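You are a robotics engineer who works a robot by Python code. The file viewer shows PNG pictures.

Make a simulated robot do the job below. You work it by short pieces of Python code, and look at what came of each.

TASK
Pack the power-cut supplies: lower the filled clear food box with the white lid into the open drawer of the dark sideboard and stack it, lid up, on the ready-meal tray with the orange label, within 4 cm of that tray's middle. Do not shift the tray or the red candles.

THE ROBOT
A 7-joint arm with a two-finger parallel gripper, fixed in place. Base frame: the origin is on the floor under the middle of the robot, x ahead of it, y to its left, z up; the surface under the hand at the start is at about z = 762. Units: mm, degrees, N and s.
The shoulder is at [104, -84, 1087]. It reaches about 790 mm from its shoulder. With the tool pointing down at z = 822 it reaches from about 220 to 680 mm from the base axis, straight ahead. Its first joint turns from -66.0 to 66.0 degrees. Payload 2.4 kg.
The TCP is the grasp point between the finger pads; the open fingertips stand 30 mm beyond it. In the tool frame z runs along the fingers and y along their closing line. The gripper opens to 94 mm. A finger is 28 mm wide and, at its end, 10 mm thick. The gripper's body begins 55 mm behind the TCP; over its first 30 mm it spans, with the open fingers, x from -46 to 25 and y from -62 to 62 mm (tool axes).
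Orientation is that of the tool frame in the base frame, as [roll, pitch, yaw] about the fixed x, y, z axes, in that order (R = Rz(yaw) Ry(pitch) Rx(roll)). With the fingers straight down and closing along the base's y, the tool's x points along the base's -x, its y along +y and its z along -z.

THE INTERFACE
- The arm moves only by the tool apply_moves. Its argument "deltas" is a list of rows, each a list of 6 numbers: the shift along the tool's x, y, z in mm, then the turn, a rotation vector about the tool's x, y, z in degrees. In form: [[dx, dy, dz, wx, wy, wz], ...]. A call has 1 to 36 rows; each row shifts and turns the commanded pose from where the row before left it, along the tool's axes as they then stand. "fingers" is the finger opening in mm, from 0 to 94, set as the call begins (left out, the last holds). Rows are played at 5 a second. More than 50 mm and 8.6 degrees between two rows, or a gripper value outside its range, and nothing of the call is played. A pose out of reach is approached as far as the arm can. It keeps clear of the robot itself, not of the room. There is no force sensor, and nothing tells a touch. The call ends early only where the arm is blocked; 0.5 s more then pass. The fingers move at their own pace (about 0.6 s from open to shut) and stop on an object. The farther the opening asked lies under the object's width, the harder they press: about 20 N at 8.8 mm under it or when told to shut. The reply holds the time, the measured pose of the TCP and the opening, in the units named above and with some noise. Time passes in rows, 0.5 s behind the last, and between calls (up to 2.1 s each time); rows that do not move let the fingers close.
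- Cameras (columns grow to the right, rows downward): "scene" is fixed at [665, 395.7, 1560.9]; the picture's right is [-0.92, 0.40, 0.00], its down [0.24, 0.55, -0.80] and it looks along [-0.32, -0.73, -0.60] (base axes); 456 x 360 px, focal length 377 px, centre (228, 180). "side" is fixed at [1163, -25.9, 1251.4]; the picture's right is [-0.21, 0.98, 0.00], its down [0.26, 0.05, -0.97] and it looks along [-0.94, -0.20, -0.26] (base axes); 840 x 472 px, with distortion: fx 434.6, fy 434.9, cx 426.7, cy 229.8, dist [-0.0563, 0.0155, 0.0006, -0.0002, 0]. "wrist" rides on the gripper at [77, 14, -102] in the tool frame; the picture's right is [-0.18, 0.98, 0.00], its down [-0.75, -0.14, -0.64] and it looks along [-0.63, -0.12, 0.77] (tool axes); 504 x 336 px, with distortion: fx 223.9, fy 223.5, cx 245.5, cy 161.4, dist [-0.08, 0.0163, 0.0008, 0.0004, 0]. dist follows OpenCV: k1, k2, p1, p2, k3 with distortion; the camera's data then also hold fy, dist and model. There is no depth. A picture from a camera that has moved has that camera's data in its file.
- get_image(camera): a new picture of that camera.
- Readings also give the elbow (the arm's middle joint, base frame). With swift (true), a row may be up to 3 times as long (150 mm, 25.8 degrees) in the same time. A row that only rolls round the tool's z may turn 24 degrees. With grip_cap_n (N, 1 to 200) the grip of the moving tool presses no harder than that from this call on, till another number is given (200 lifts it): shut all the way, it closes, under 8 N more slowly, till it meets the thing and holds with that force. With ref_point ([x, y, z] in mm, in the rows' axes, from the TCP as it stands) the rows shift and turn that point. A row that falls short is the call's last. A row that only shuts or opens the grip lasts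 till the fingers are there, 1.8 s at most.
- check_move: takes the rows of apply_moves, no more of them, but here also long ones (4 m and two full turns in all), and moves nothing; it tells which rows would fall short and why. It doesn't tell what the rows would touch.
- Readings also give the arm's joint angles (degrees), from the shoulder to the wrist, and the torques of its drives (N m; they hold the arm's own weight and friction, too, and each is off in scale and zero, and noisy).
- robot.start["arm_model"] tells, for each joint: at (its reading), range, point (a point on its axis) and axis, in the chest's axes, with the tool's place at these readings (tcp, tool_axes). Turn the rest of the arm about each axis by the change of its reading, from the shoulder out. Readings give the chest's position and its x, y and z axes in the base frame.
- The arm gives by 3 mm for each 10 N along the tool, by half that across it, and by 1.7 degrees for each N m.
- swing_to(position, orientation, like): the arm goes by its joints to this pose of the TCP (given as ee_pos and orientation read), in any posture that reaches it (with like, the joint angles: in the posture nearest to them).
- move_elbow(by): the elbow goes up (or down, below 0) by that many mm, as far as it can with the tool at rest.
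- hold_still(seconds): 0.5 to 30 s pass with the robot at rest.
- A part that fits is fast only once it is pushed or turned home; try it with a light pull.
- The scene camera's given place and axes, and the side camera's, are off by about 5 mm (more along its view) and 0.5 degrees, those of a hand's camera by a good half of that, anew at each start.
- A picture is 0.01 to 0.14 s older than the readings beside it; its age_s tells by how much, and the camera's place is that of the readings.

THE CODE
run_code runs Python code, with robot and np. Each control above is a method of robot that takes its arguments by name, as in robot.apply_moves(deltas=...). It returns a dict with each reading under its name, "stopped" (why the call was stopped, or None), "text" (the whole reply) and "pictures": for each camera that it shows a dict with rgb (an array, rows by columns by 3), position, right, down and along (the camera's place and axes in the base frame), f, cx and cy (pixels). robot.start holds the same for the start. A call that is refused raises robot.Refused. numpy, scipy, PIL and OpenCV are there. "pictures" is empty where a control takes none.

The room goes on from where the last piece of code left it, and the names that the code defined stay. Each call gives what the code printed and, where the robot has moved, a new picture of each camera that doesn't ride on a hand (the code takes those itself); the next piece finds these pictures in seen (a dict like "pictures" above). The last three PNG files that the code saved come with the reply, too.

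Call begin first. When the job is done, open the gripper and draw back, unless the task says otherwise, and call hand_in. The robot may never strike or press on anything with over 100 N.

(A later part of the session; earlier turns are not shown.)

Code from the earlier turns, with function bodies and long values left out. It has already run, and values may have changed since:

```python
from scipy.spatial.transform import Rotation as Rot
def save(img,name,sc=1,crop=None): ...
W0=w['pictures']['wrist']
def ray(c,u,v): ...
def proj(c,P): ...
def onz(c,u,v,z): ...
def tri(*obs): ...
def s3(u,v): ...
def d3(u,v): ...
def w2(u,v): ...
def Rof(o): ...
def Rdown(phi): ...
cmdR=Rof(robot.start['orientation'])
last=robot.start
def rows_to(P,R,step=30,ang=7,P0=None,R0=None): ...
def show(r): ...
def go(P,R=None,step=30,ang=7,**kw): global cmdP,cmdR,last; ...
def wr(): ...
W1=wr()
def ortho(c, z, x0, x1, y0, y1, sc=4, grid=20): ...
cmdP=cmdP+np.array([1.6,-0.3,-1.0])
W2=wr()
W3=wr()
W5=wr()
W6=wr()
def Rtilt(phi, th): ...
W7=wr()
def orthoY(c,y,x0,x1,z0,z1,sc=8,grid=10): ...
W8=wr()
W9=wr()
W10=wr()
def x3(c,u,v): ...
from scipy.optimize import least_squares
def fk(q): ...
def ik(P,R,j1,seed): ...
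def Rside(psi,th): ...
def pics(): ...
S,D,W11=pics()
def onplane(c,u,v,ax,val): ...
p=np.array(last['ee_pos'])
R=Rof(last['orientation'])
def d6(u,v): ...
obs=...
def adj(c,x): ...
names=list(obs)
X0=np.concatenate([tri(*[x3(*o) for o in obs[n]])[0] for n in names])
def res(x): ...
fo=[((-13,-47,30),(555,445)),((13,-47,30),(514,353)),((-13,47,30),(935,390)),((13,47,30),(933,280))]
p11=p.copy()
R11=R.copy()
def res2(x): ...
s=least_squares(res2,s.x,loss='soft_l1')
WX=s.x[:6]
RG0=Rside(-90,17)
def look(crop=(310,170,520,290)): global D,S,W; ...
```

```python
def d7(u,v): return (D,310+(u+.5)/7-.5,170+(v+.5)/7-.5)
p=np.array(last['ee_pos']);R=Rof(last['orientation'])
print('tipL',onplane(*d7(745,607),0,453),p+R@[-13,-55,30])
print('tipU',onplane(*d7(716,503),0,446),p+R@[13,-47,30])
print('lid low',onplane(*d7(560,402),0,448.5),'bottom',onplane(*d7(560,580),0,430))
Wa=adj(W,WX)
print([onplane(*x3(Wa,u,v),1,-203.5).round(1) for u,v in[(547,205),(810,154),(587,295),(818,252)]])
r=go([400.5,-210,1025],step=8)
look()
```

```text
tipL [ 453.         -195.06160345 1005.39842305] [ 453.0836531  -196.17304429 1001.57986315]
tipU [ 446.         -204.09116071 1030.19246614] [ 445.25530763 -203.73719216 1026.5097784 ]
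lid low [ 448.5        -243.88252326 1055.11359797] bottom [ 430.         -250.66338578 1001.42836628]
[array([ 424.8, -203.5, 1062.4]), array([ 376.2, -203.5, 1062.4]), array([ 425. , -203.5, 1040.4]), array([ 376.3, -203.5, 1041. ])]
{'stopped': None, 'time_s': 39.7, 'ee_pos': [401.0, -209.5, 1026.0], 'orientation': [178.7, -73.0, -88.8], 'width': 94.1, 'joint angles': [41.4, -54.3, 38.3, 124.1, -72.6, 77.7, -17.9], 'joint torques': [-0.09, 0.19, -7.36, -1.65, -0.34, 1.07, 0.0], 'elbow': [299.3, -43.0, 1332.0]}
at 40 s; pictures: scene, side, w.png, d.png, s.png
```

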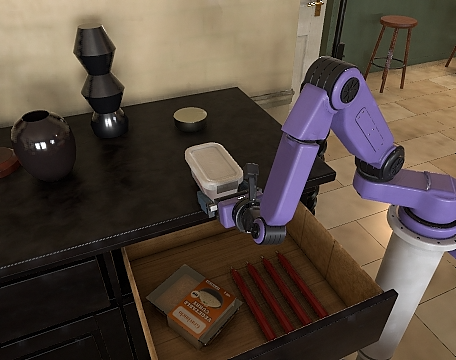

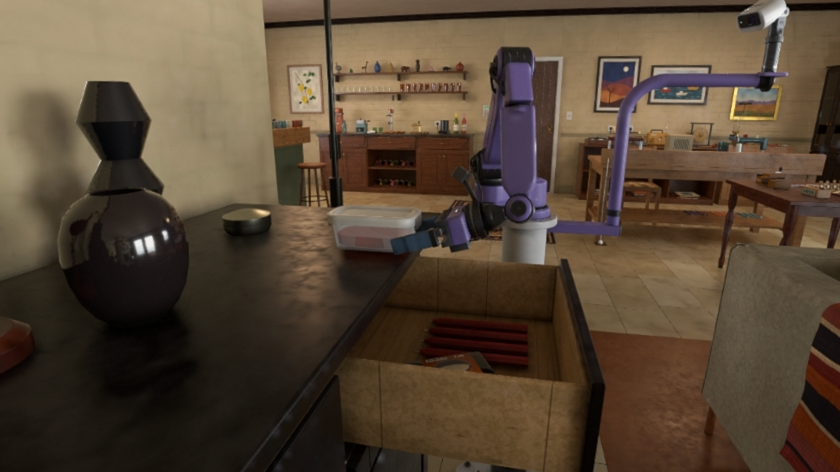

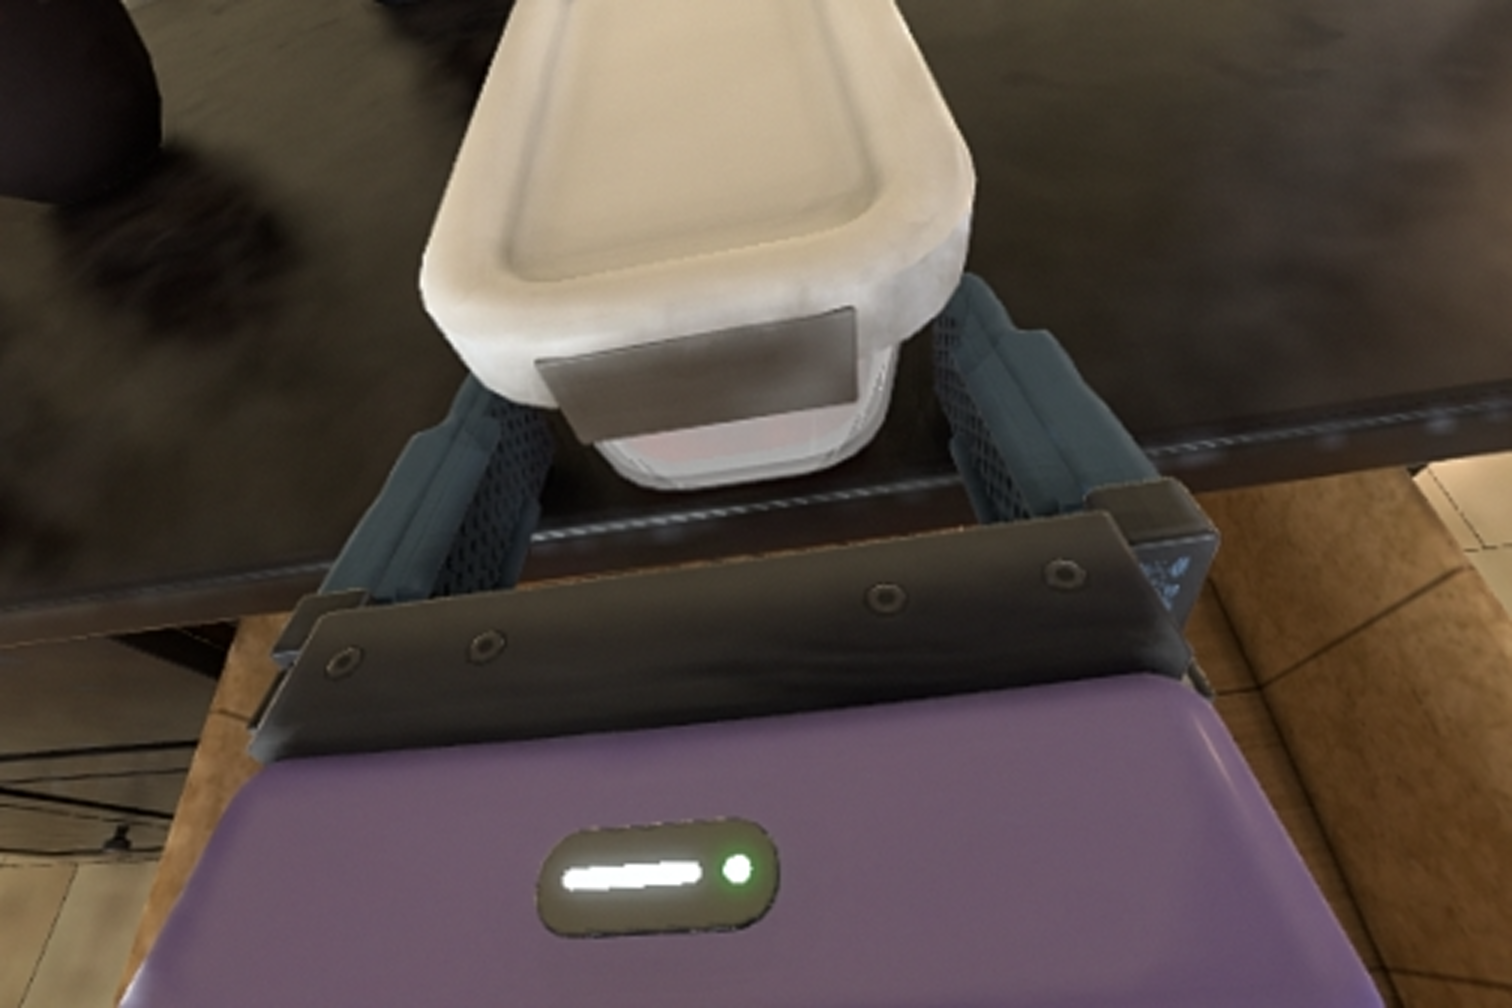

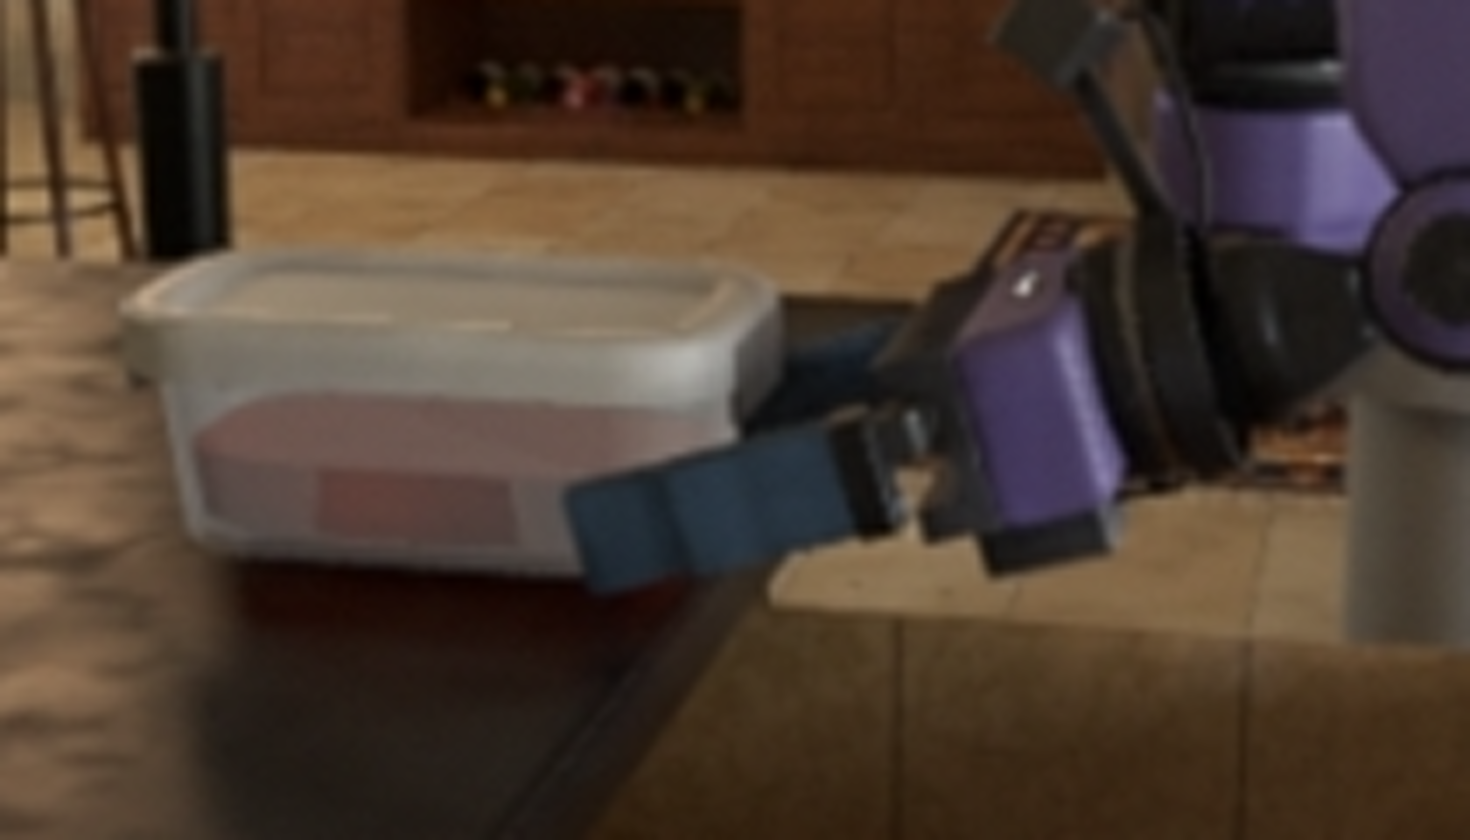

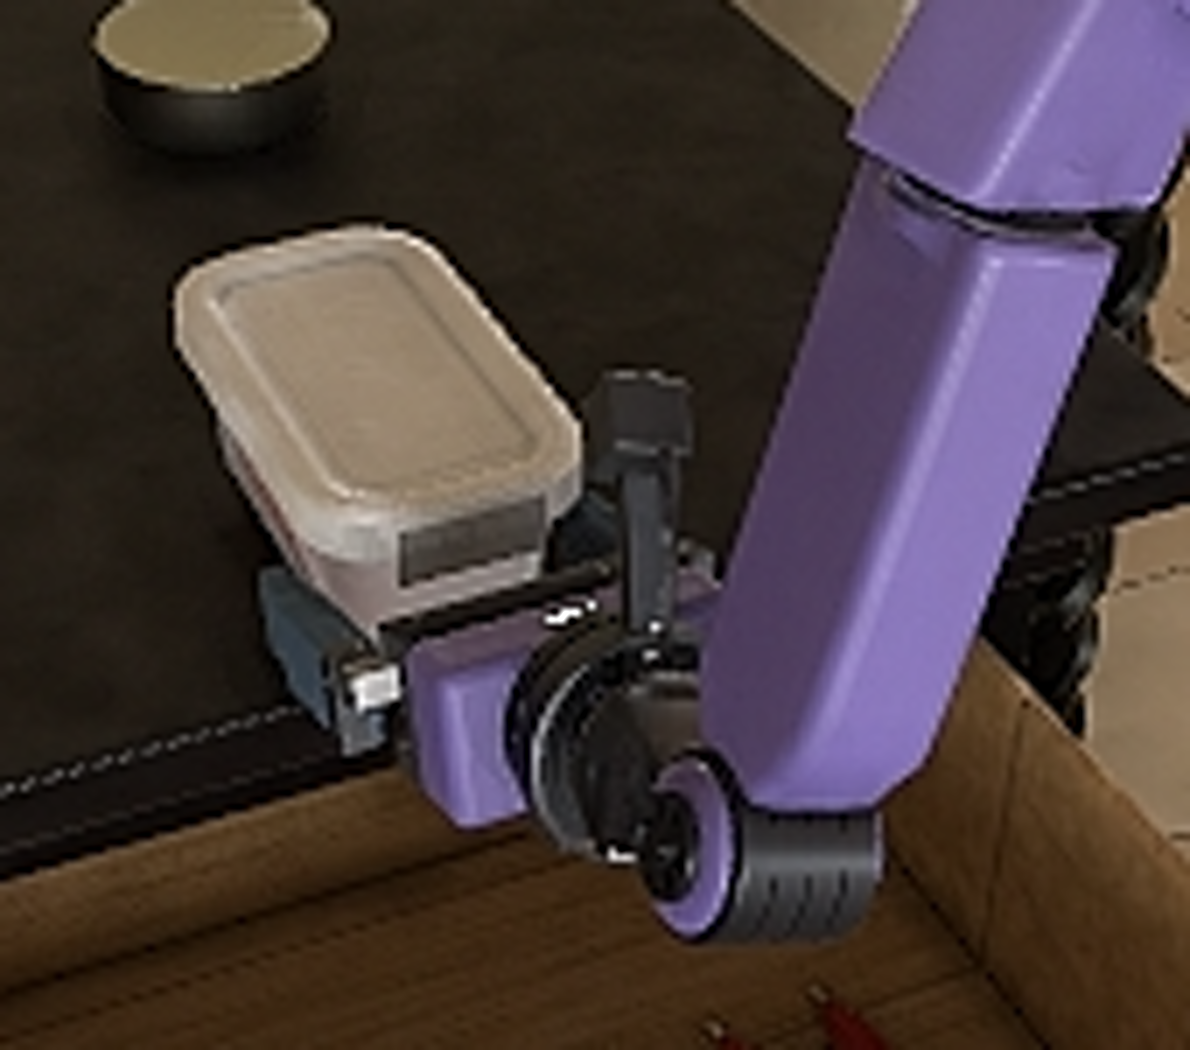

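```python
r=go([400.2,-244,1023.8],step=6)
look()
```

```text
{'stopped': None, 'time_s': 41.3, 'ee_pos': [399.3, -244.0, 1025.1], 'orientation': [178.7, -73.1, -88.7], 'width': 94.1, 'joint angles': [44.8, -52.3, 38.5, 124.2, -77.7, 76.1, -18.1], 'joint torques': [0.11, 0.13, -7.09, -1.75, -0.35, 1.04, 0.01], 'elbow': [295.5, -65.0, 1333.6]}
at 41 s; pictures: scene, side, w.png, d.png, s.png
```

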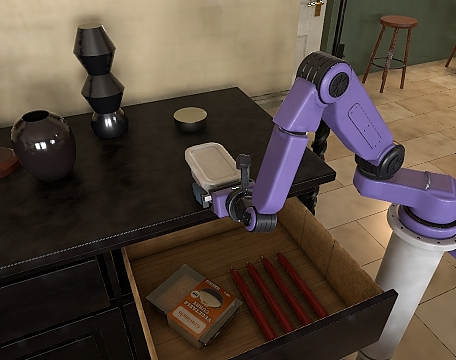

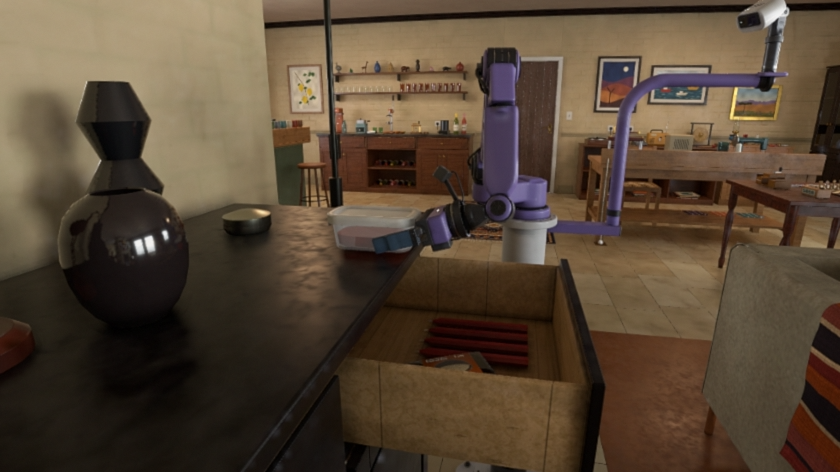

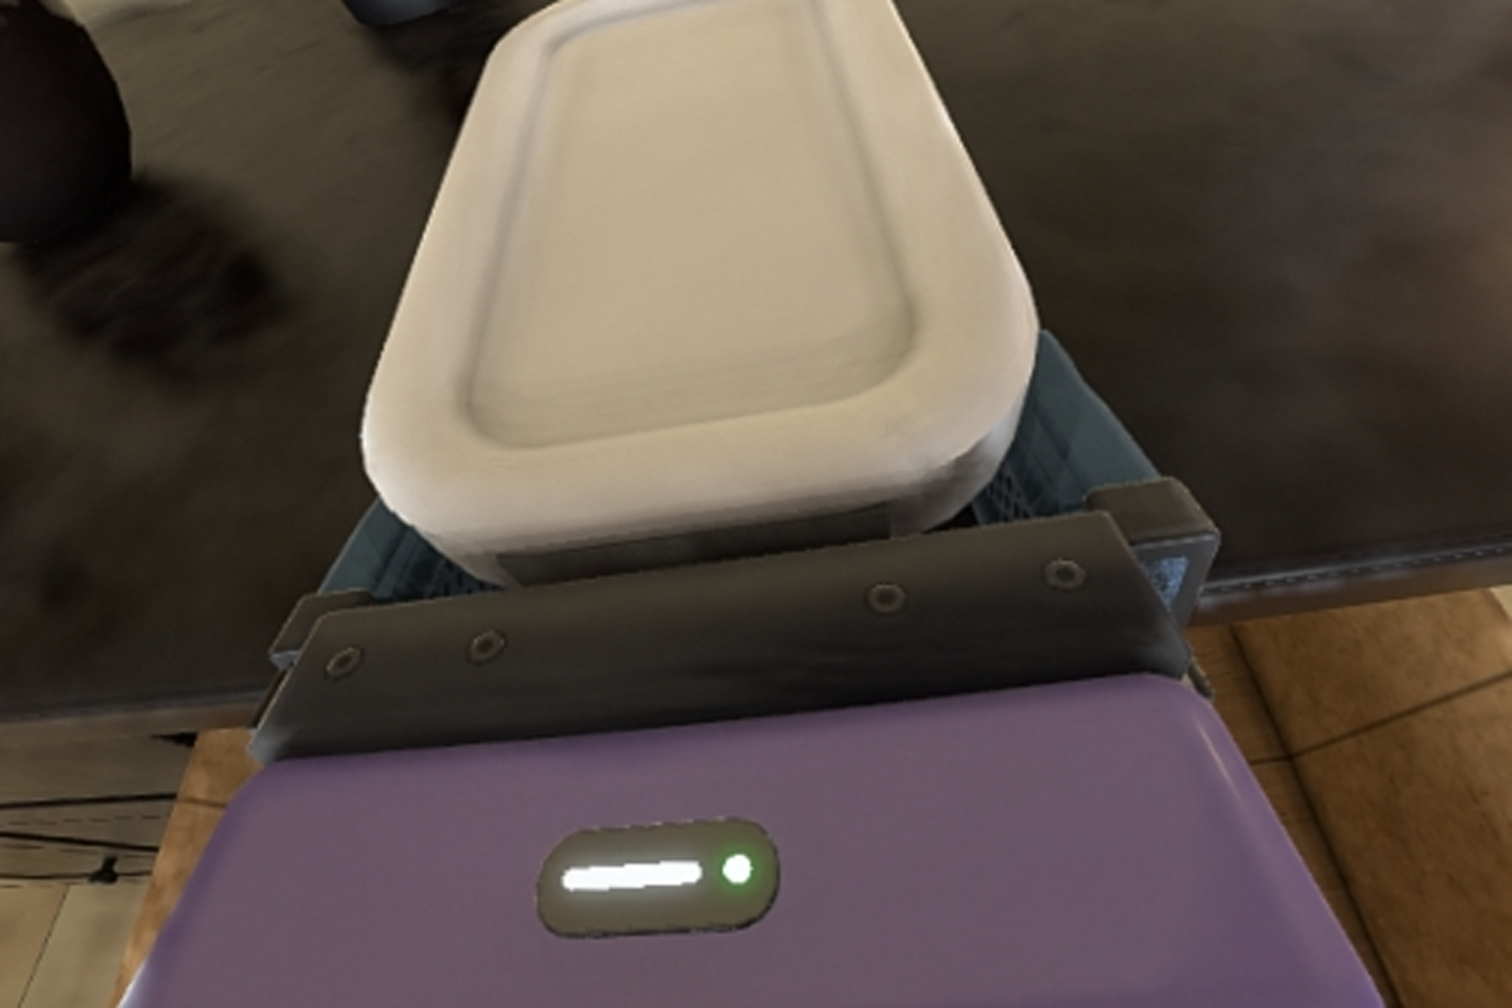

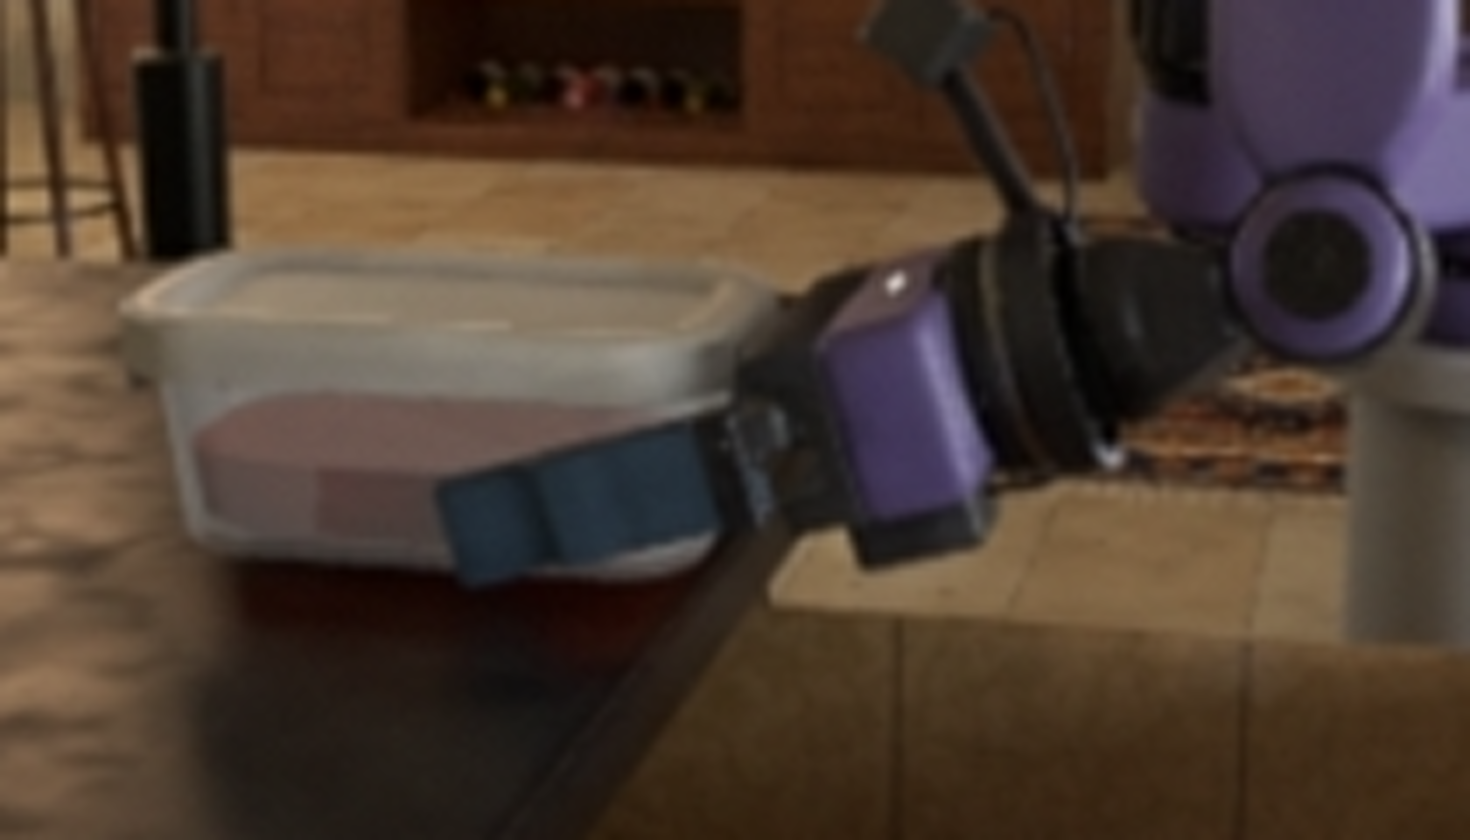

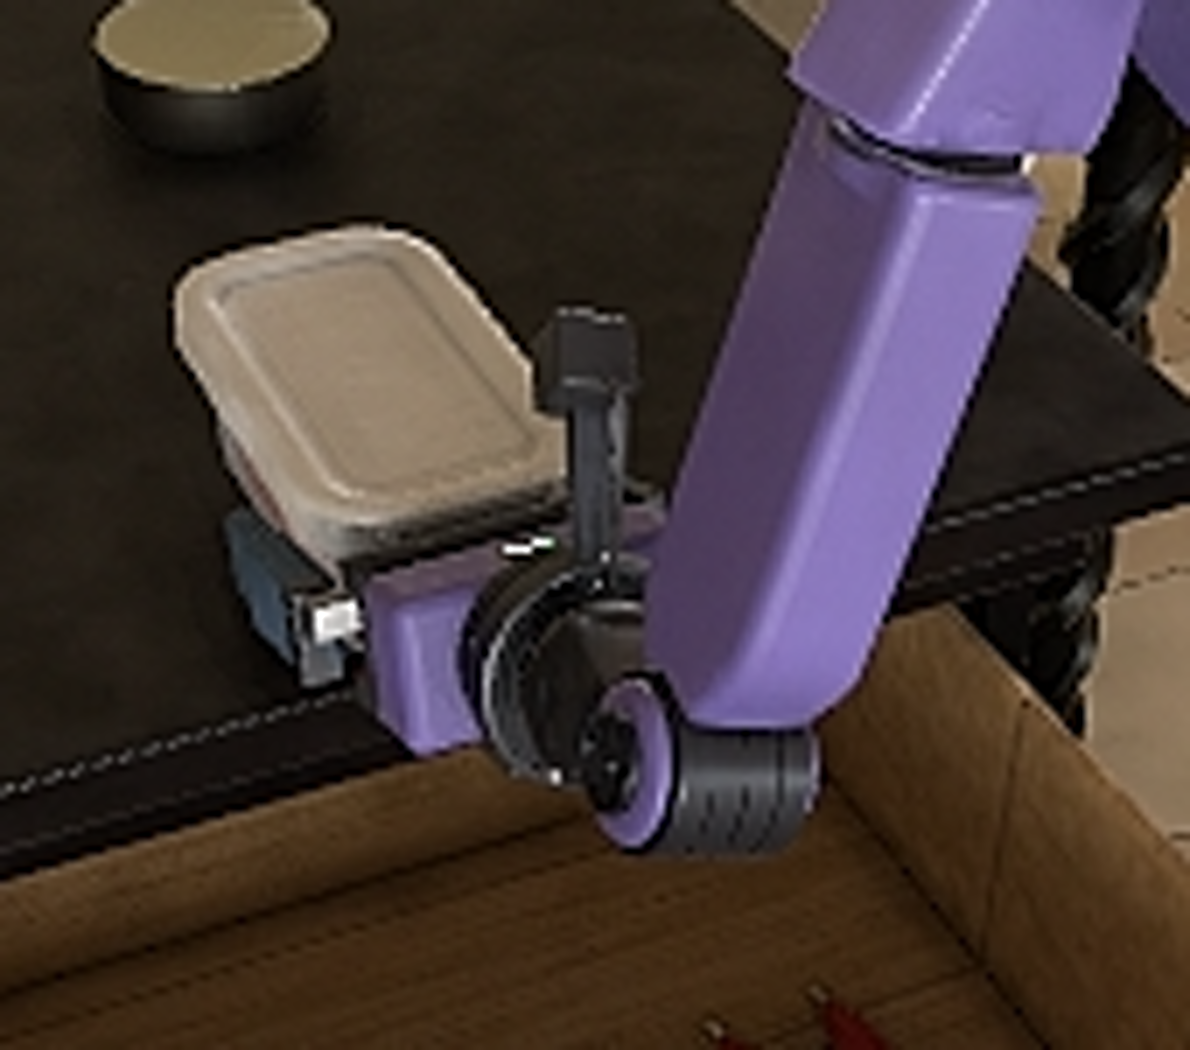

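```python
Z=[[0]*6]
Wpre,Dpre=W,D
for f in (88,83,79):
    r=robot.apply_moves(deltas=Z*2,fingers=f);print(f,r['width'],r['ee_pos'])
r=robot.apply_moves(deltas=Z*3,fingers=0);show(r);last=r
look()
```

```text
88 88.1 [399.3, -244.1, 1025.1]
83 83.2 [398.8, -243.8, 1025.2]
79 83.3 [398.9, -243.8, 1025.2]
{'stopped': None, 'time_s': 45.2, 'ee_pos': [398.9, -243.8, 1025.2], 'orientation': [178.8, -73.1, -88.8], 'width': 83.2, 'joint angles': [44.8, -52.4, 38.4, 124.3, -77.7, 76.1, -17.9], 'joint torques': [-0.04, 0.09, -7.31, -1.51, -0.34, 1.08, 0.01], 'elbow': [295.5, -65.0, 1333.6]}
at 45 s; pictures: scene, side, w.png, d.png, s.png
```

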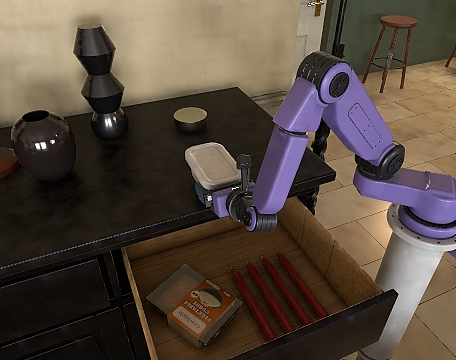

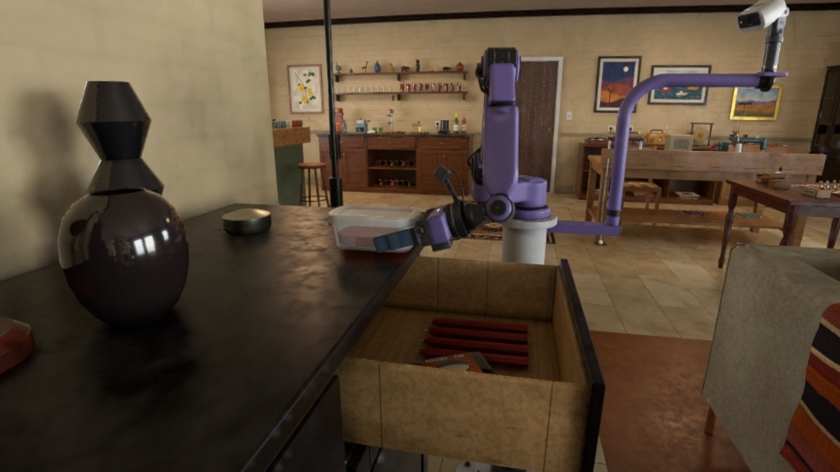

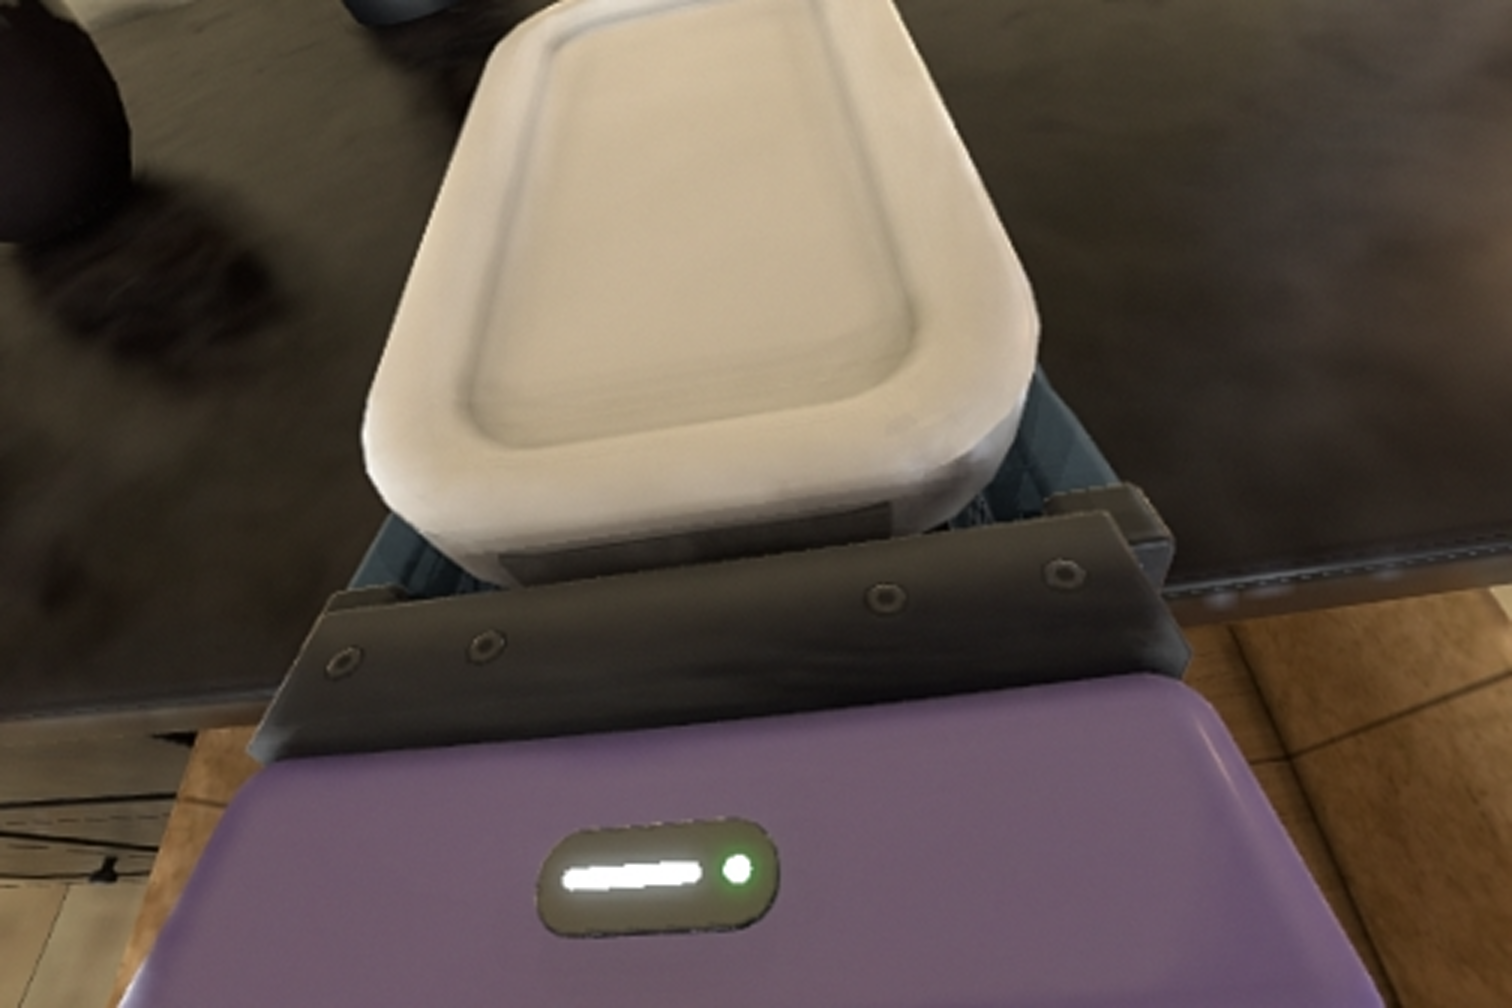

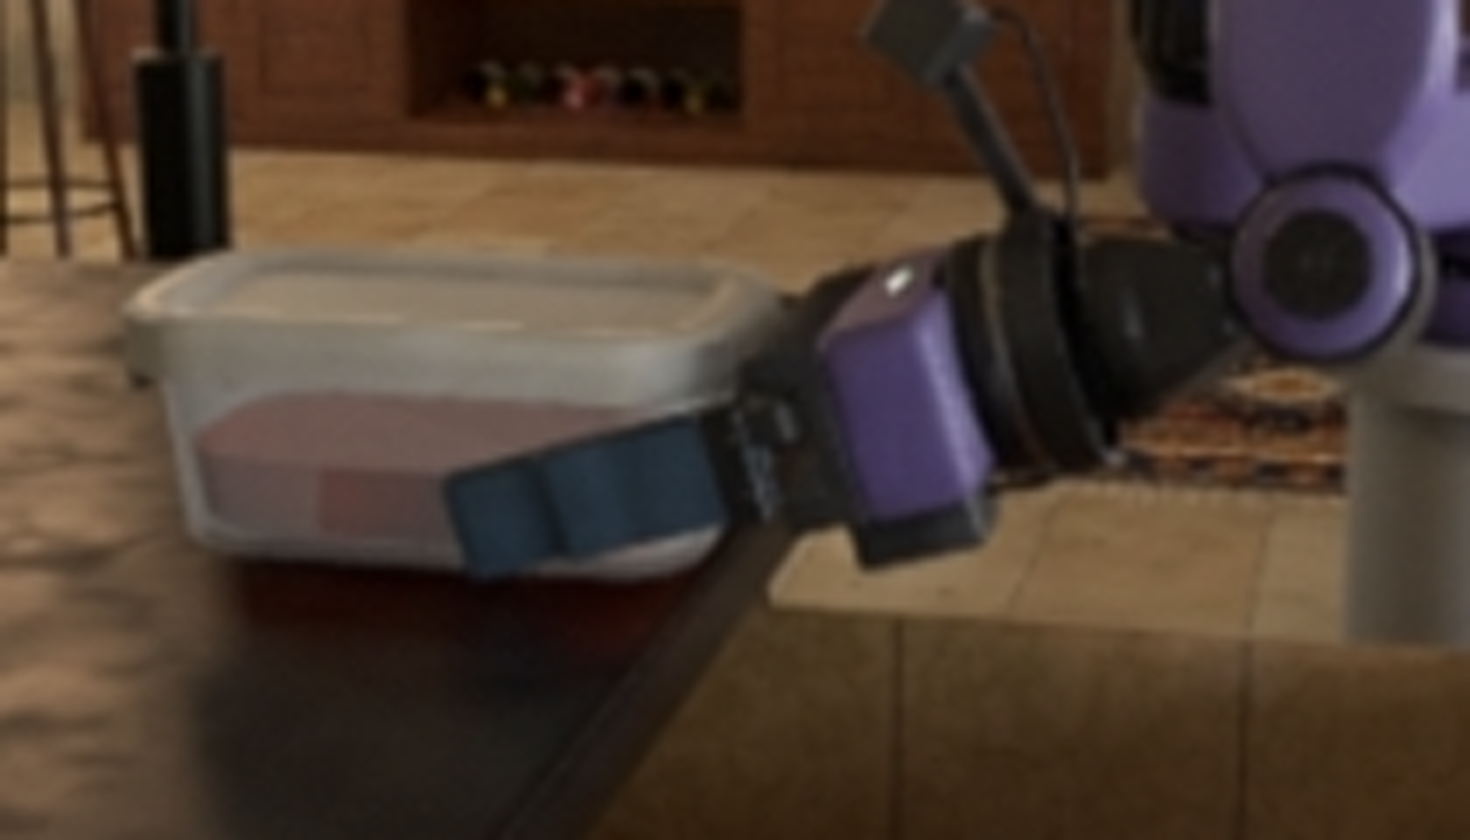

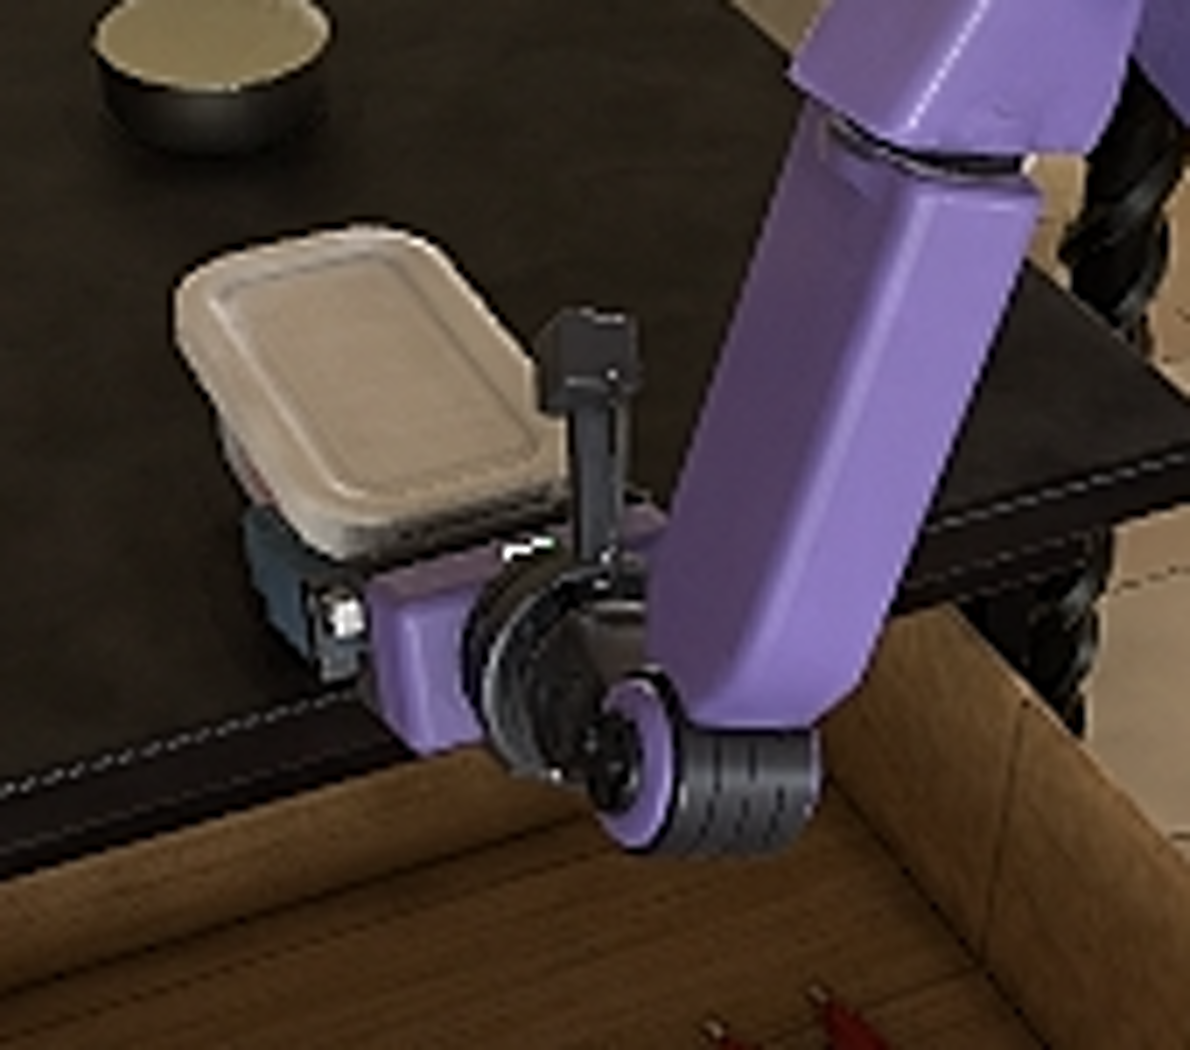

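```python
Wg,Dg=W,D
r=go([400.2,-244,1036],step=3)
r=robot.hold_still(seconds=1.5);show(r)
look()
```

```text
{'stopped': None, 'time_s': 46.5, 'ee_pos': [399.3, -243.5, 1036.8], 'orientation': [178.7, -73.0, -88.8], 'width': 83.2, 'joint angles': [44.6, -52.1, 36.1, 124.7, -77.2, 76.4, -19.9], 'joint torques': [-0.61, 0.27, -7.61, -2.19, -0.51, 1.54, -0.02], 'elbow': [289.4, -69.0, 1339.2]}
{'stopped': None, 'time_s': 48.0, 'ee_pos': [399.5, -243.4, 1036.8], 'orientation': [178.9, -73.1, -88.9], 'width': 83.2, 'joint angles': [44.6, -52.1, 36.2, 124.7, -77.2, 76.5, -19.9], 'joint torques': [-0.29, -0.03, -7.72, -1.96, -0.59, 1.38, 0.01], 'elbow': [289.0, -70.1, 1339.5]}
at 48 s; pictures: scene, side, w.png, d.png, s.png
```

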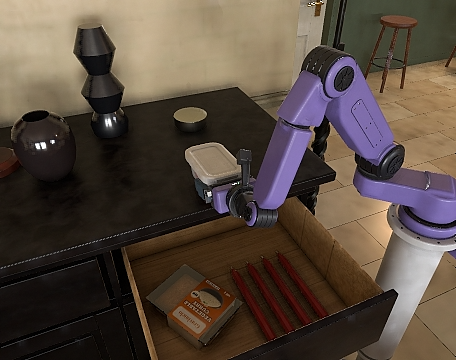

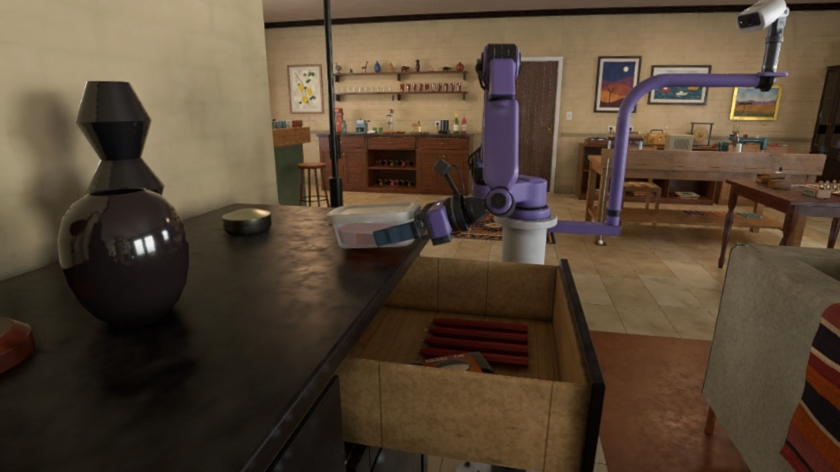

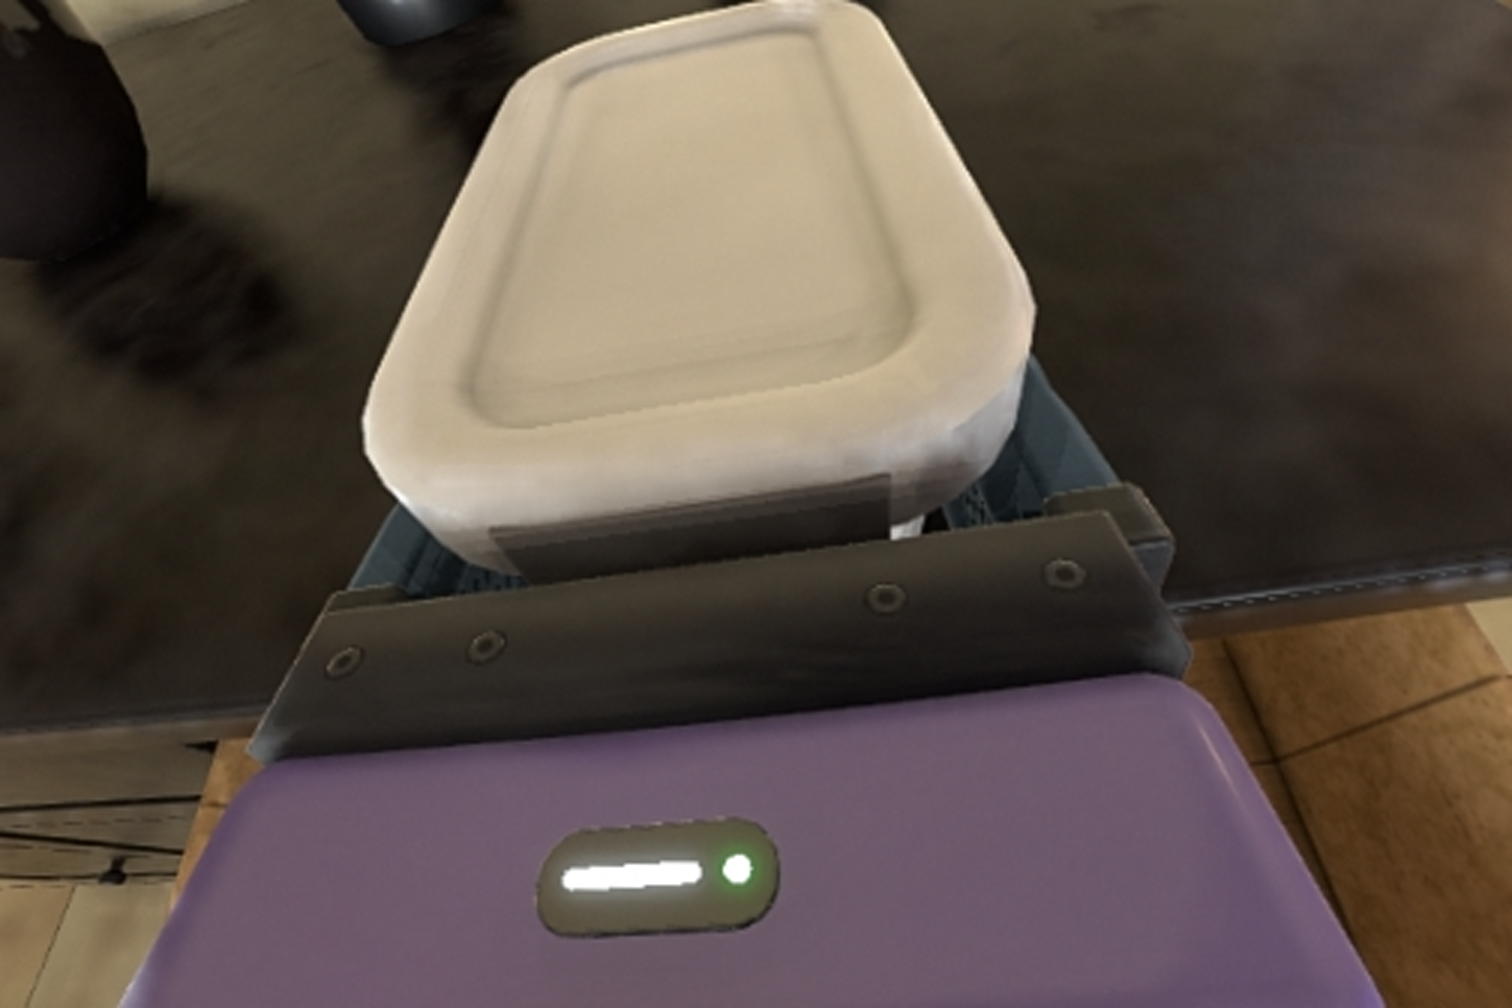

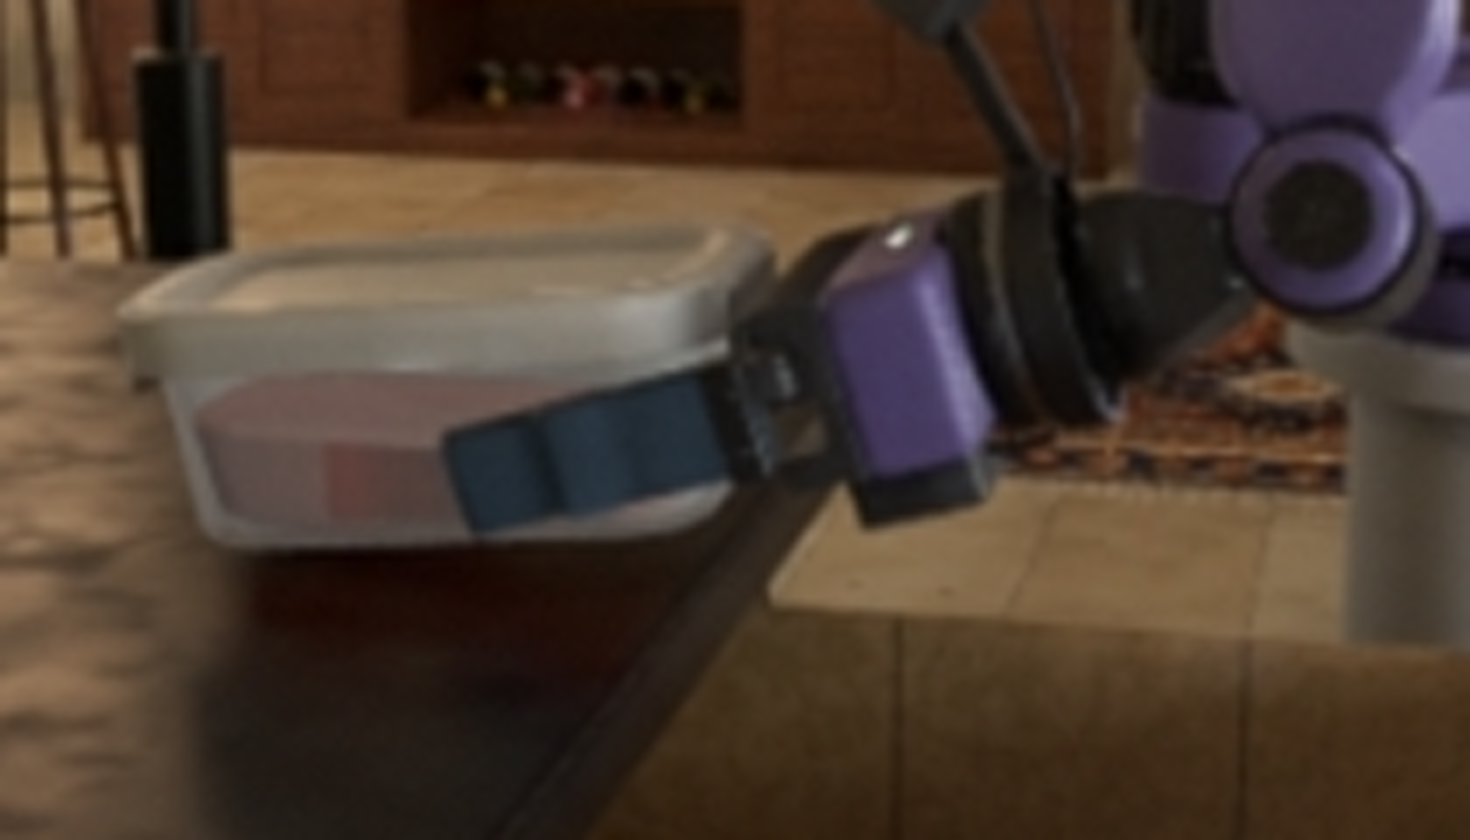

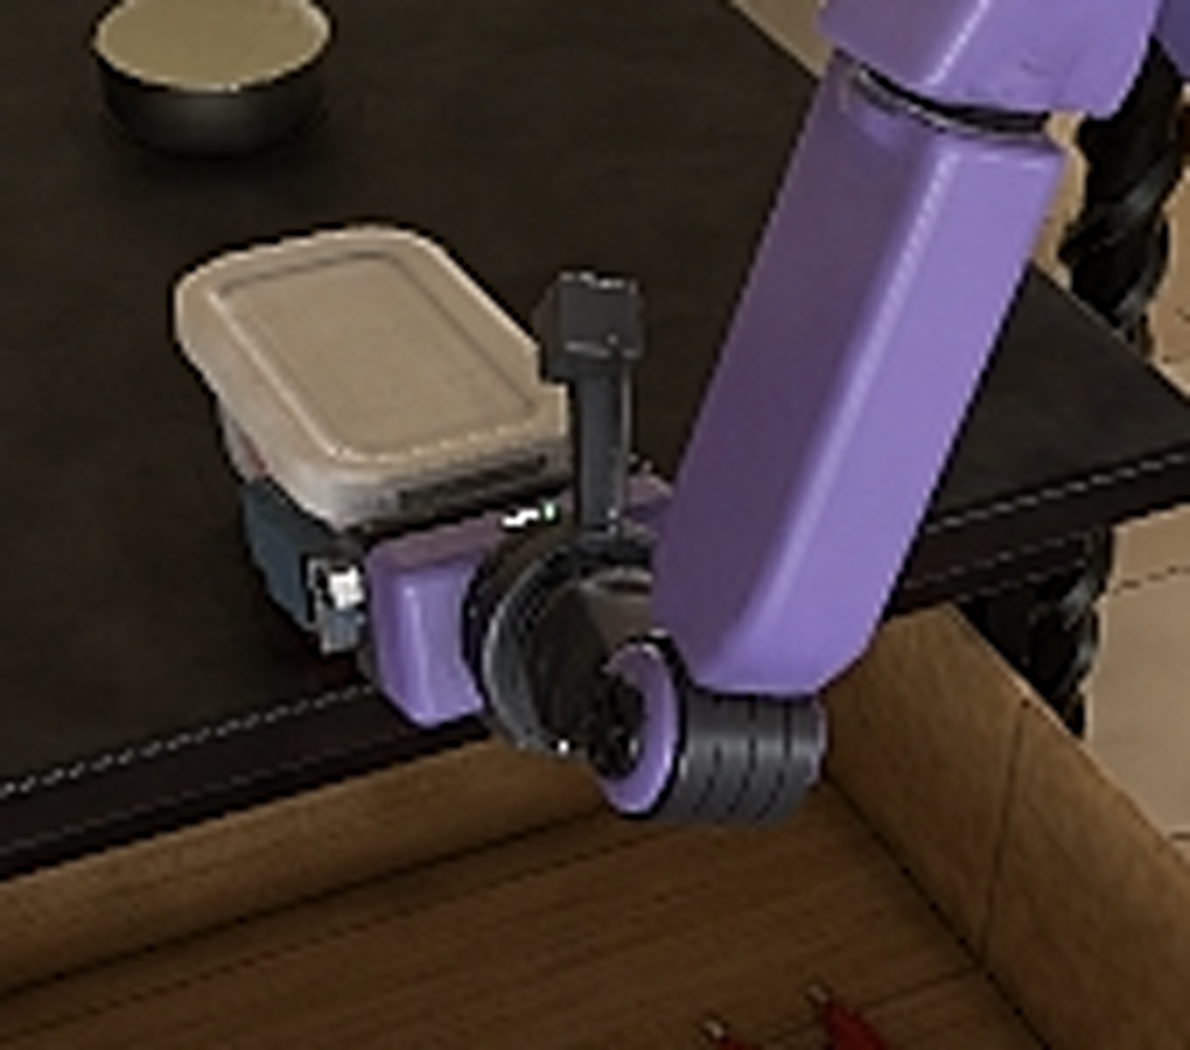

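```python
PIV=np.array([13.5,0,-21.])
def gopiv(Pp,R,n=None,step=10,ang=2,**kw):
    # move so that the tool point PIV goes straight to Pp
    global cmdP,cmdR,last
    P0=cmdP+cmdR@PIV;Pp=np.array(Pp,float)
    rv=Rot.from_matrix(cmdR.T@R).as_rotvec()
    n=n or int(max(1,np.ceil(np.linalg.norm(Pp-P0)/step),np.ceil(np.degrees(np.linalg.norm(rv))/ang)))
    poses=[]
    for i in range(1,n+1):
        Ri=cmdR@Rot.from_rotvec(rv*i/n).as_matrix();poses.append((P0+(Pp-P0)*i/n-Ri@PIV,Ri))
    return path(poses,**kw)
def mkrows(poses):
    rows=[];Pc,Rc=cmdP,cmdR
    for P,R in poses:
        rows.append([*map(float,Rc.T@(P-Pc)),*map(float,np.degrees(Rot.from_matrix(Rc.T@R).as_rotvec()))]);Pc,Rc=P,R
    return rows
def path(poses,**kw):
    global cmdP,cmdR,last
    rows=mkrows(poses)
    for i in range(0,len(rows),36):
        r=robot.apply_moves(deltas=rows[i:i+36],**kw);last=r
        if r['stopped']:
            print('STOPPED',r['text']);cmdP=np.array(r['ee_pos'],float);cmdR=Rof(r['orientation']);return r
    cmdP,cmdR=poses[-1];show(r);return r
pv=cmdP+cmdR@PIV;print(pv)
r=gopiv(pv-[0,0,4],Rside(-90,0))
look()
```

```text
[ 400.2        -227.86461814 1055.04992   ]
{'stopped': None, 'time_s': 50.1, 'ee_pos': [400.6, -247.1, 1038.3], 'orientation': [174.0, -89.6, -83.9], 'width': 84.6, 'joint angles': [46.1, -54.9, 47.2, 121.5, -81.4, 91.2, -11.2], 'joint torques': [-0.35, 0.35, -8.57, -1.3, -0.48, 1.99, 0.05], 'elbow': [320.9, -61.4, 1296.7]}
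at 50 s; pictures: scene, side, w.png, d.png, s.png
```

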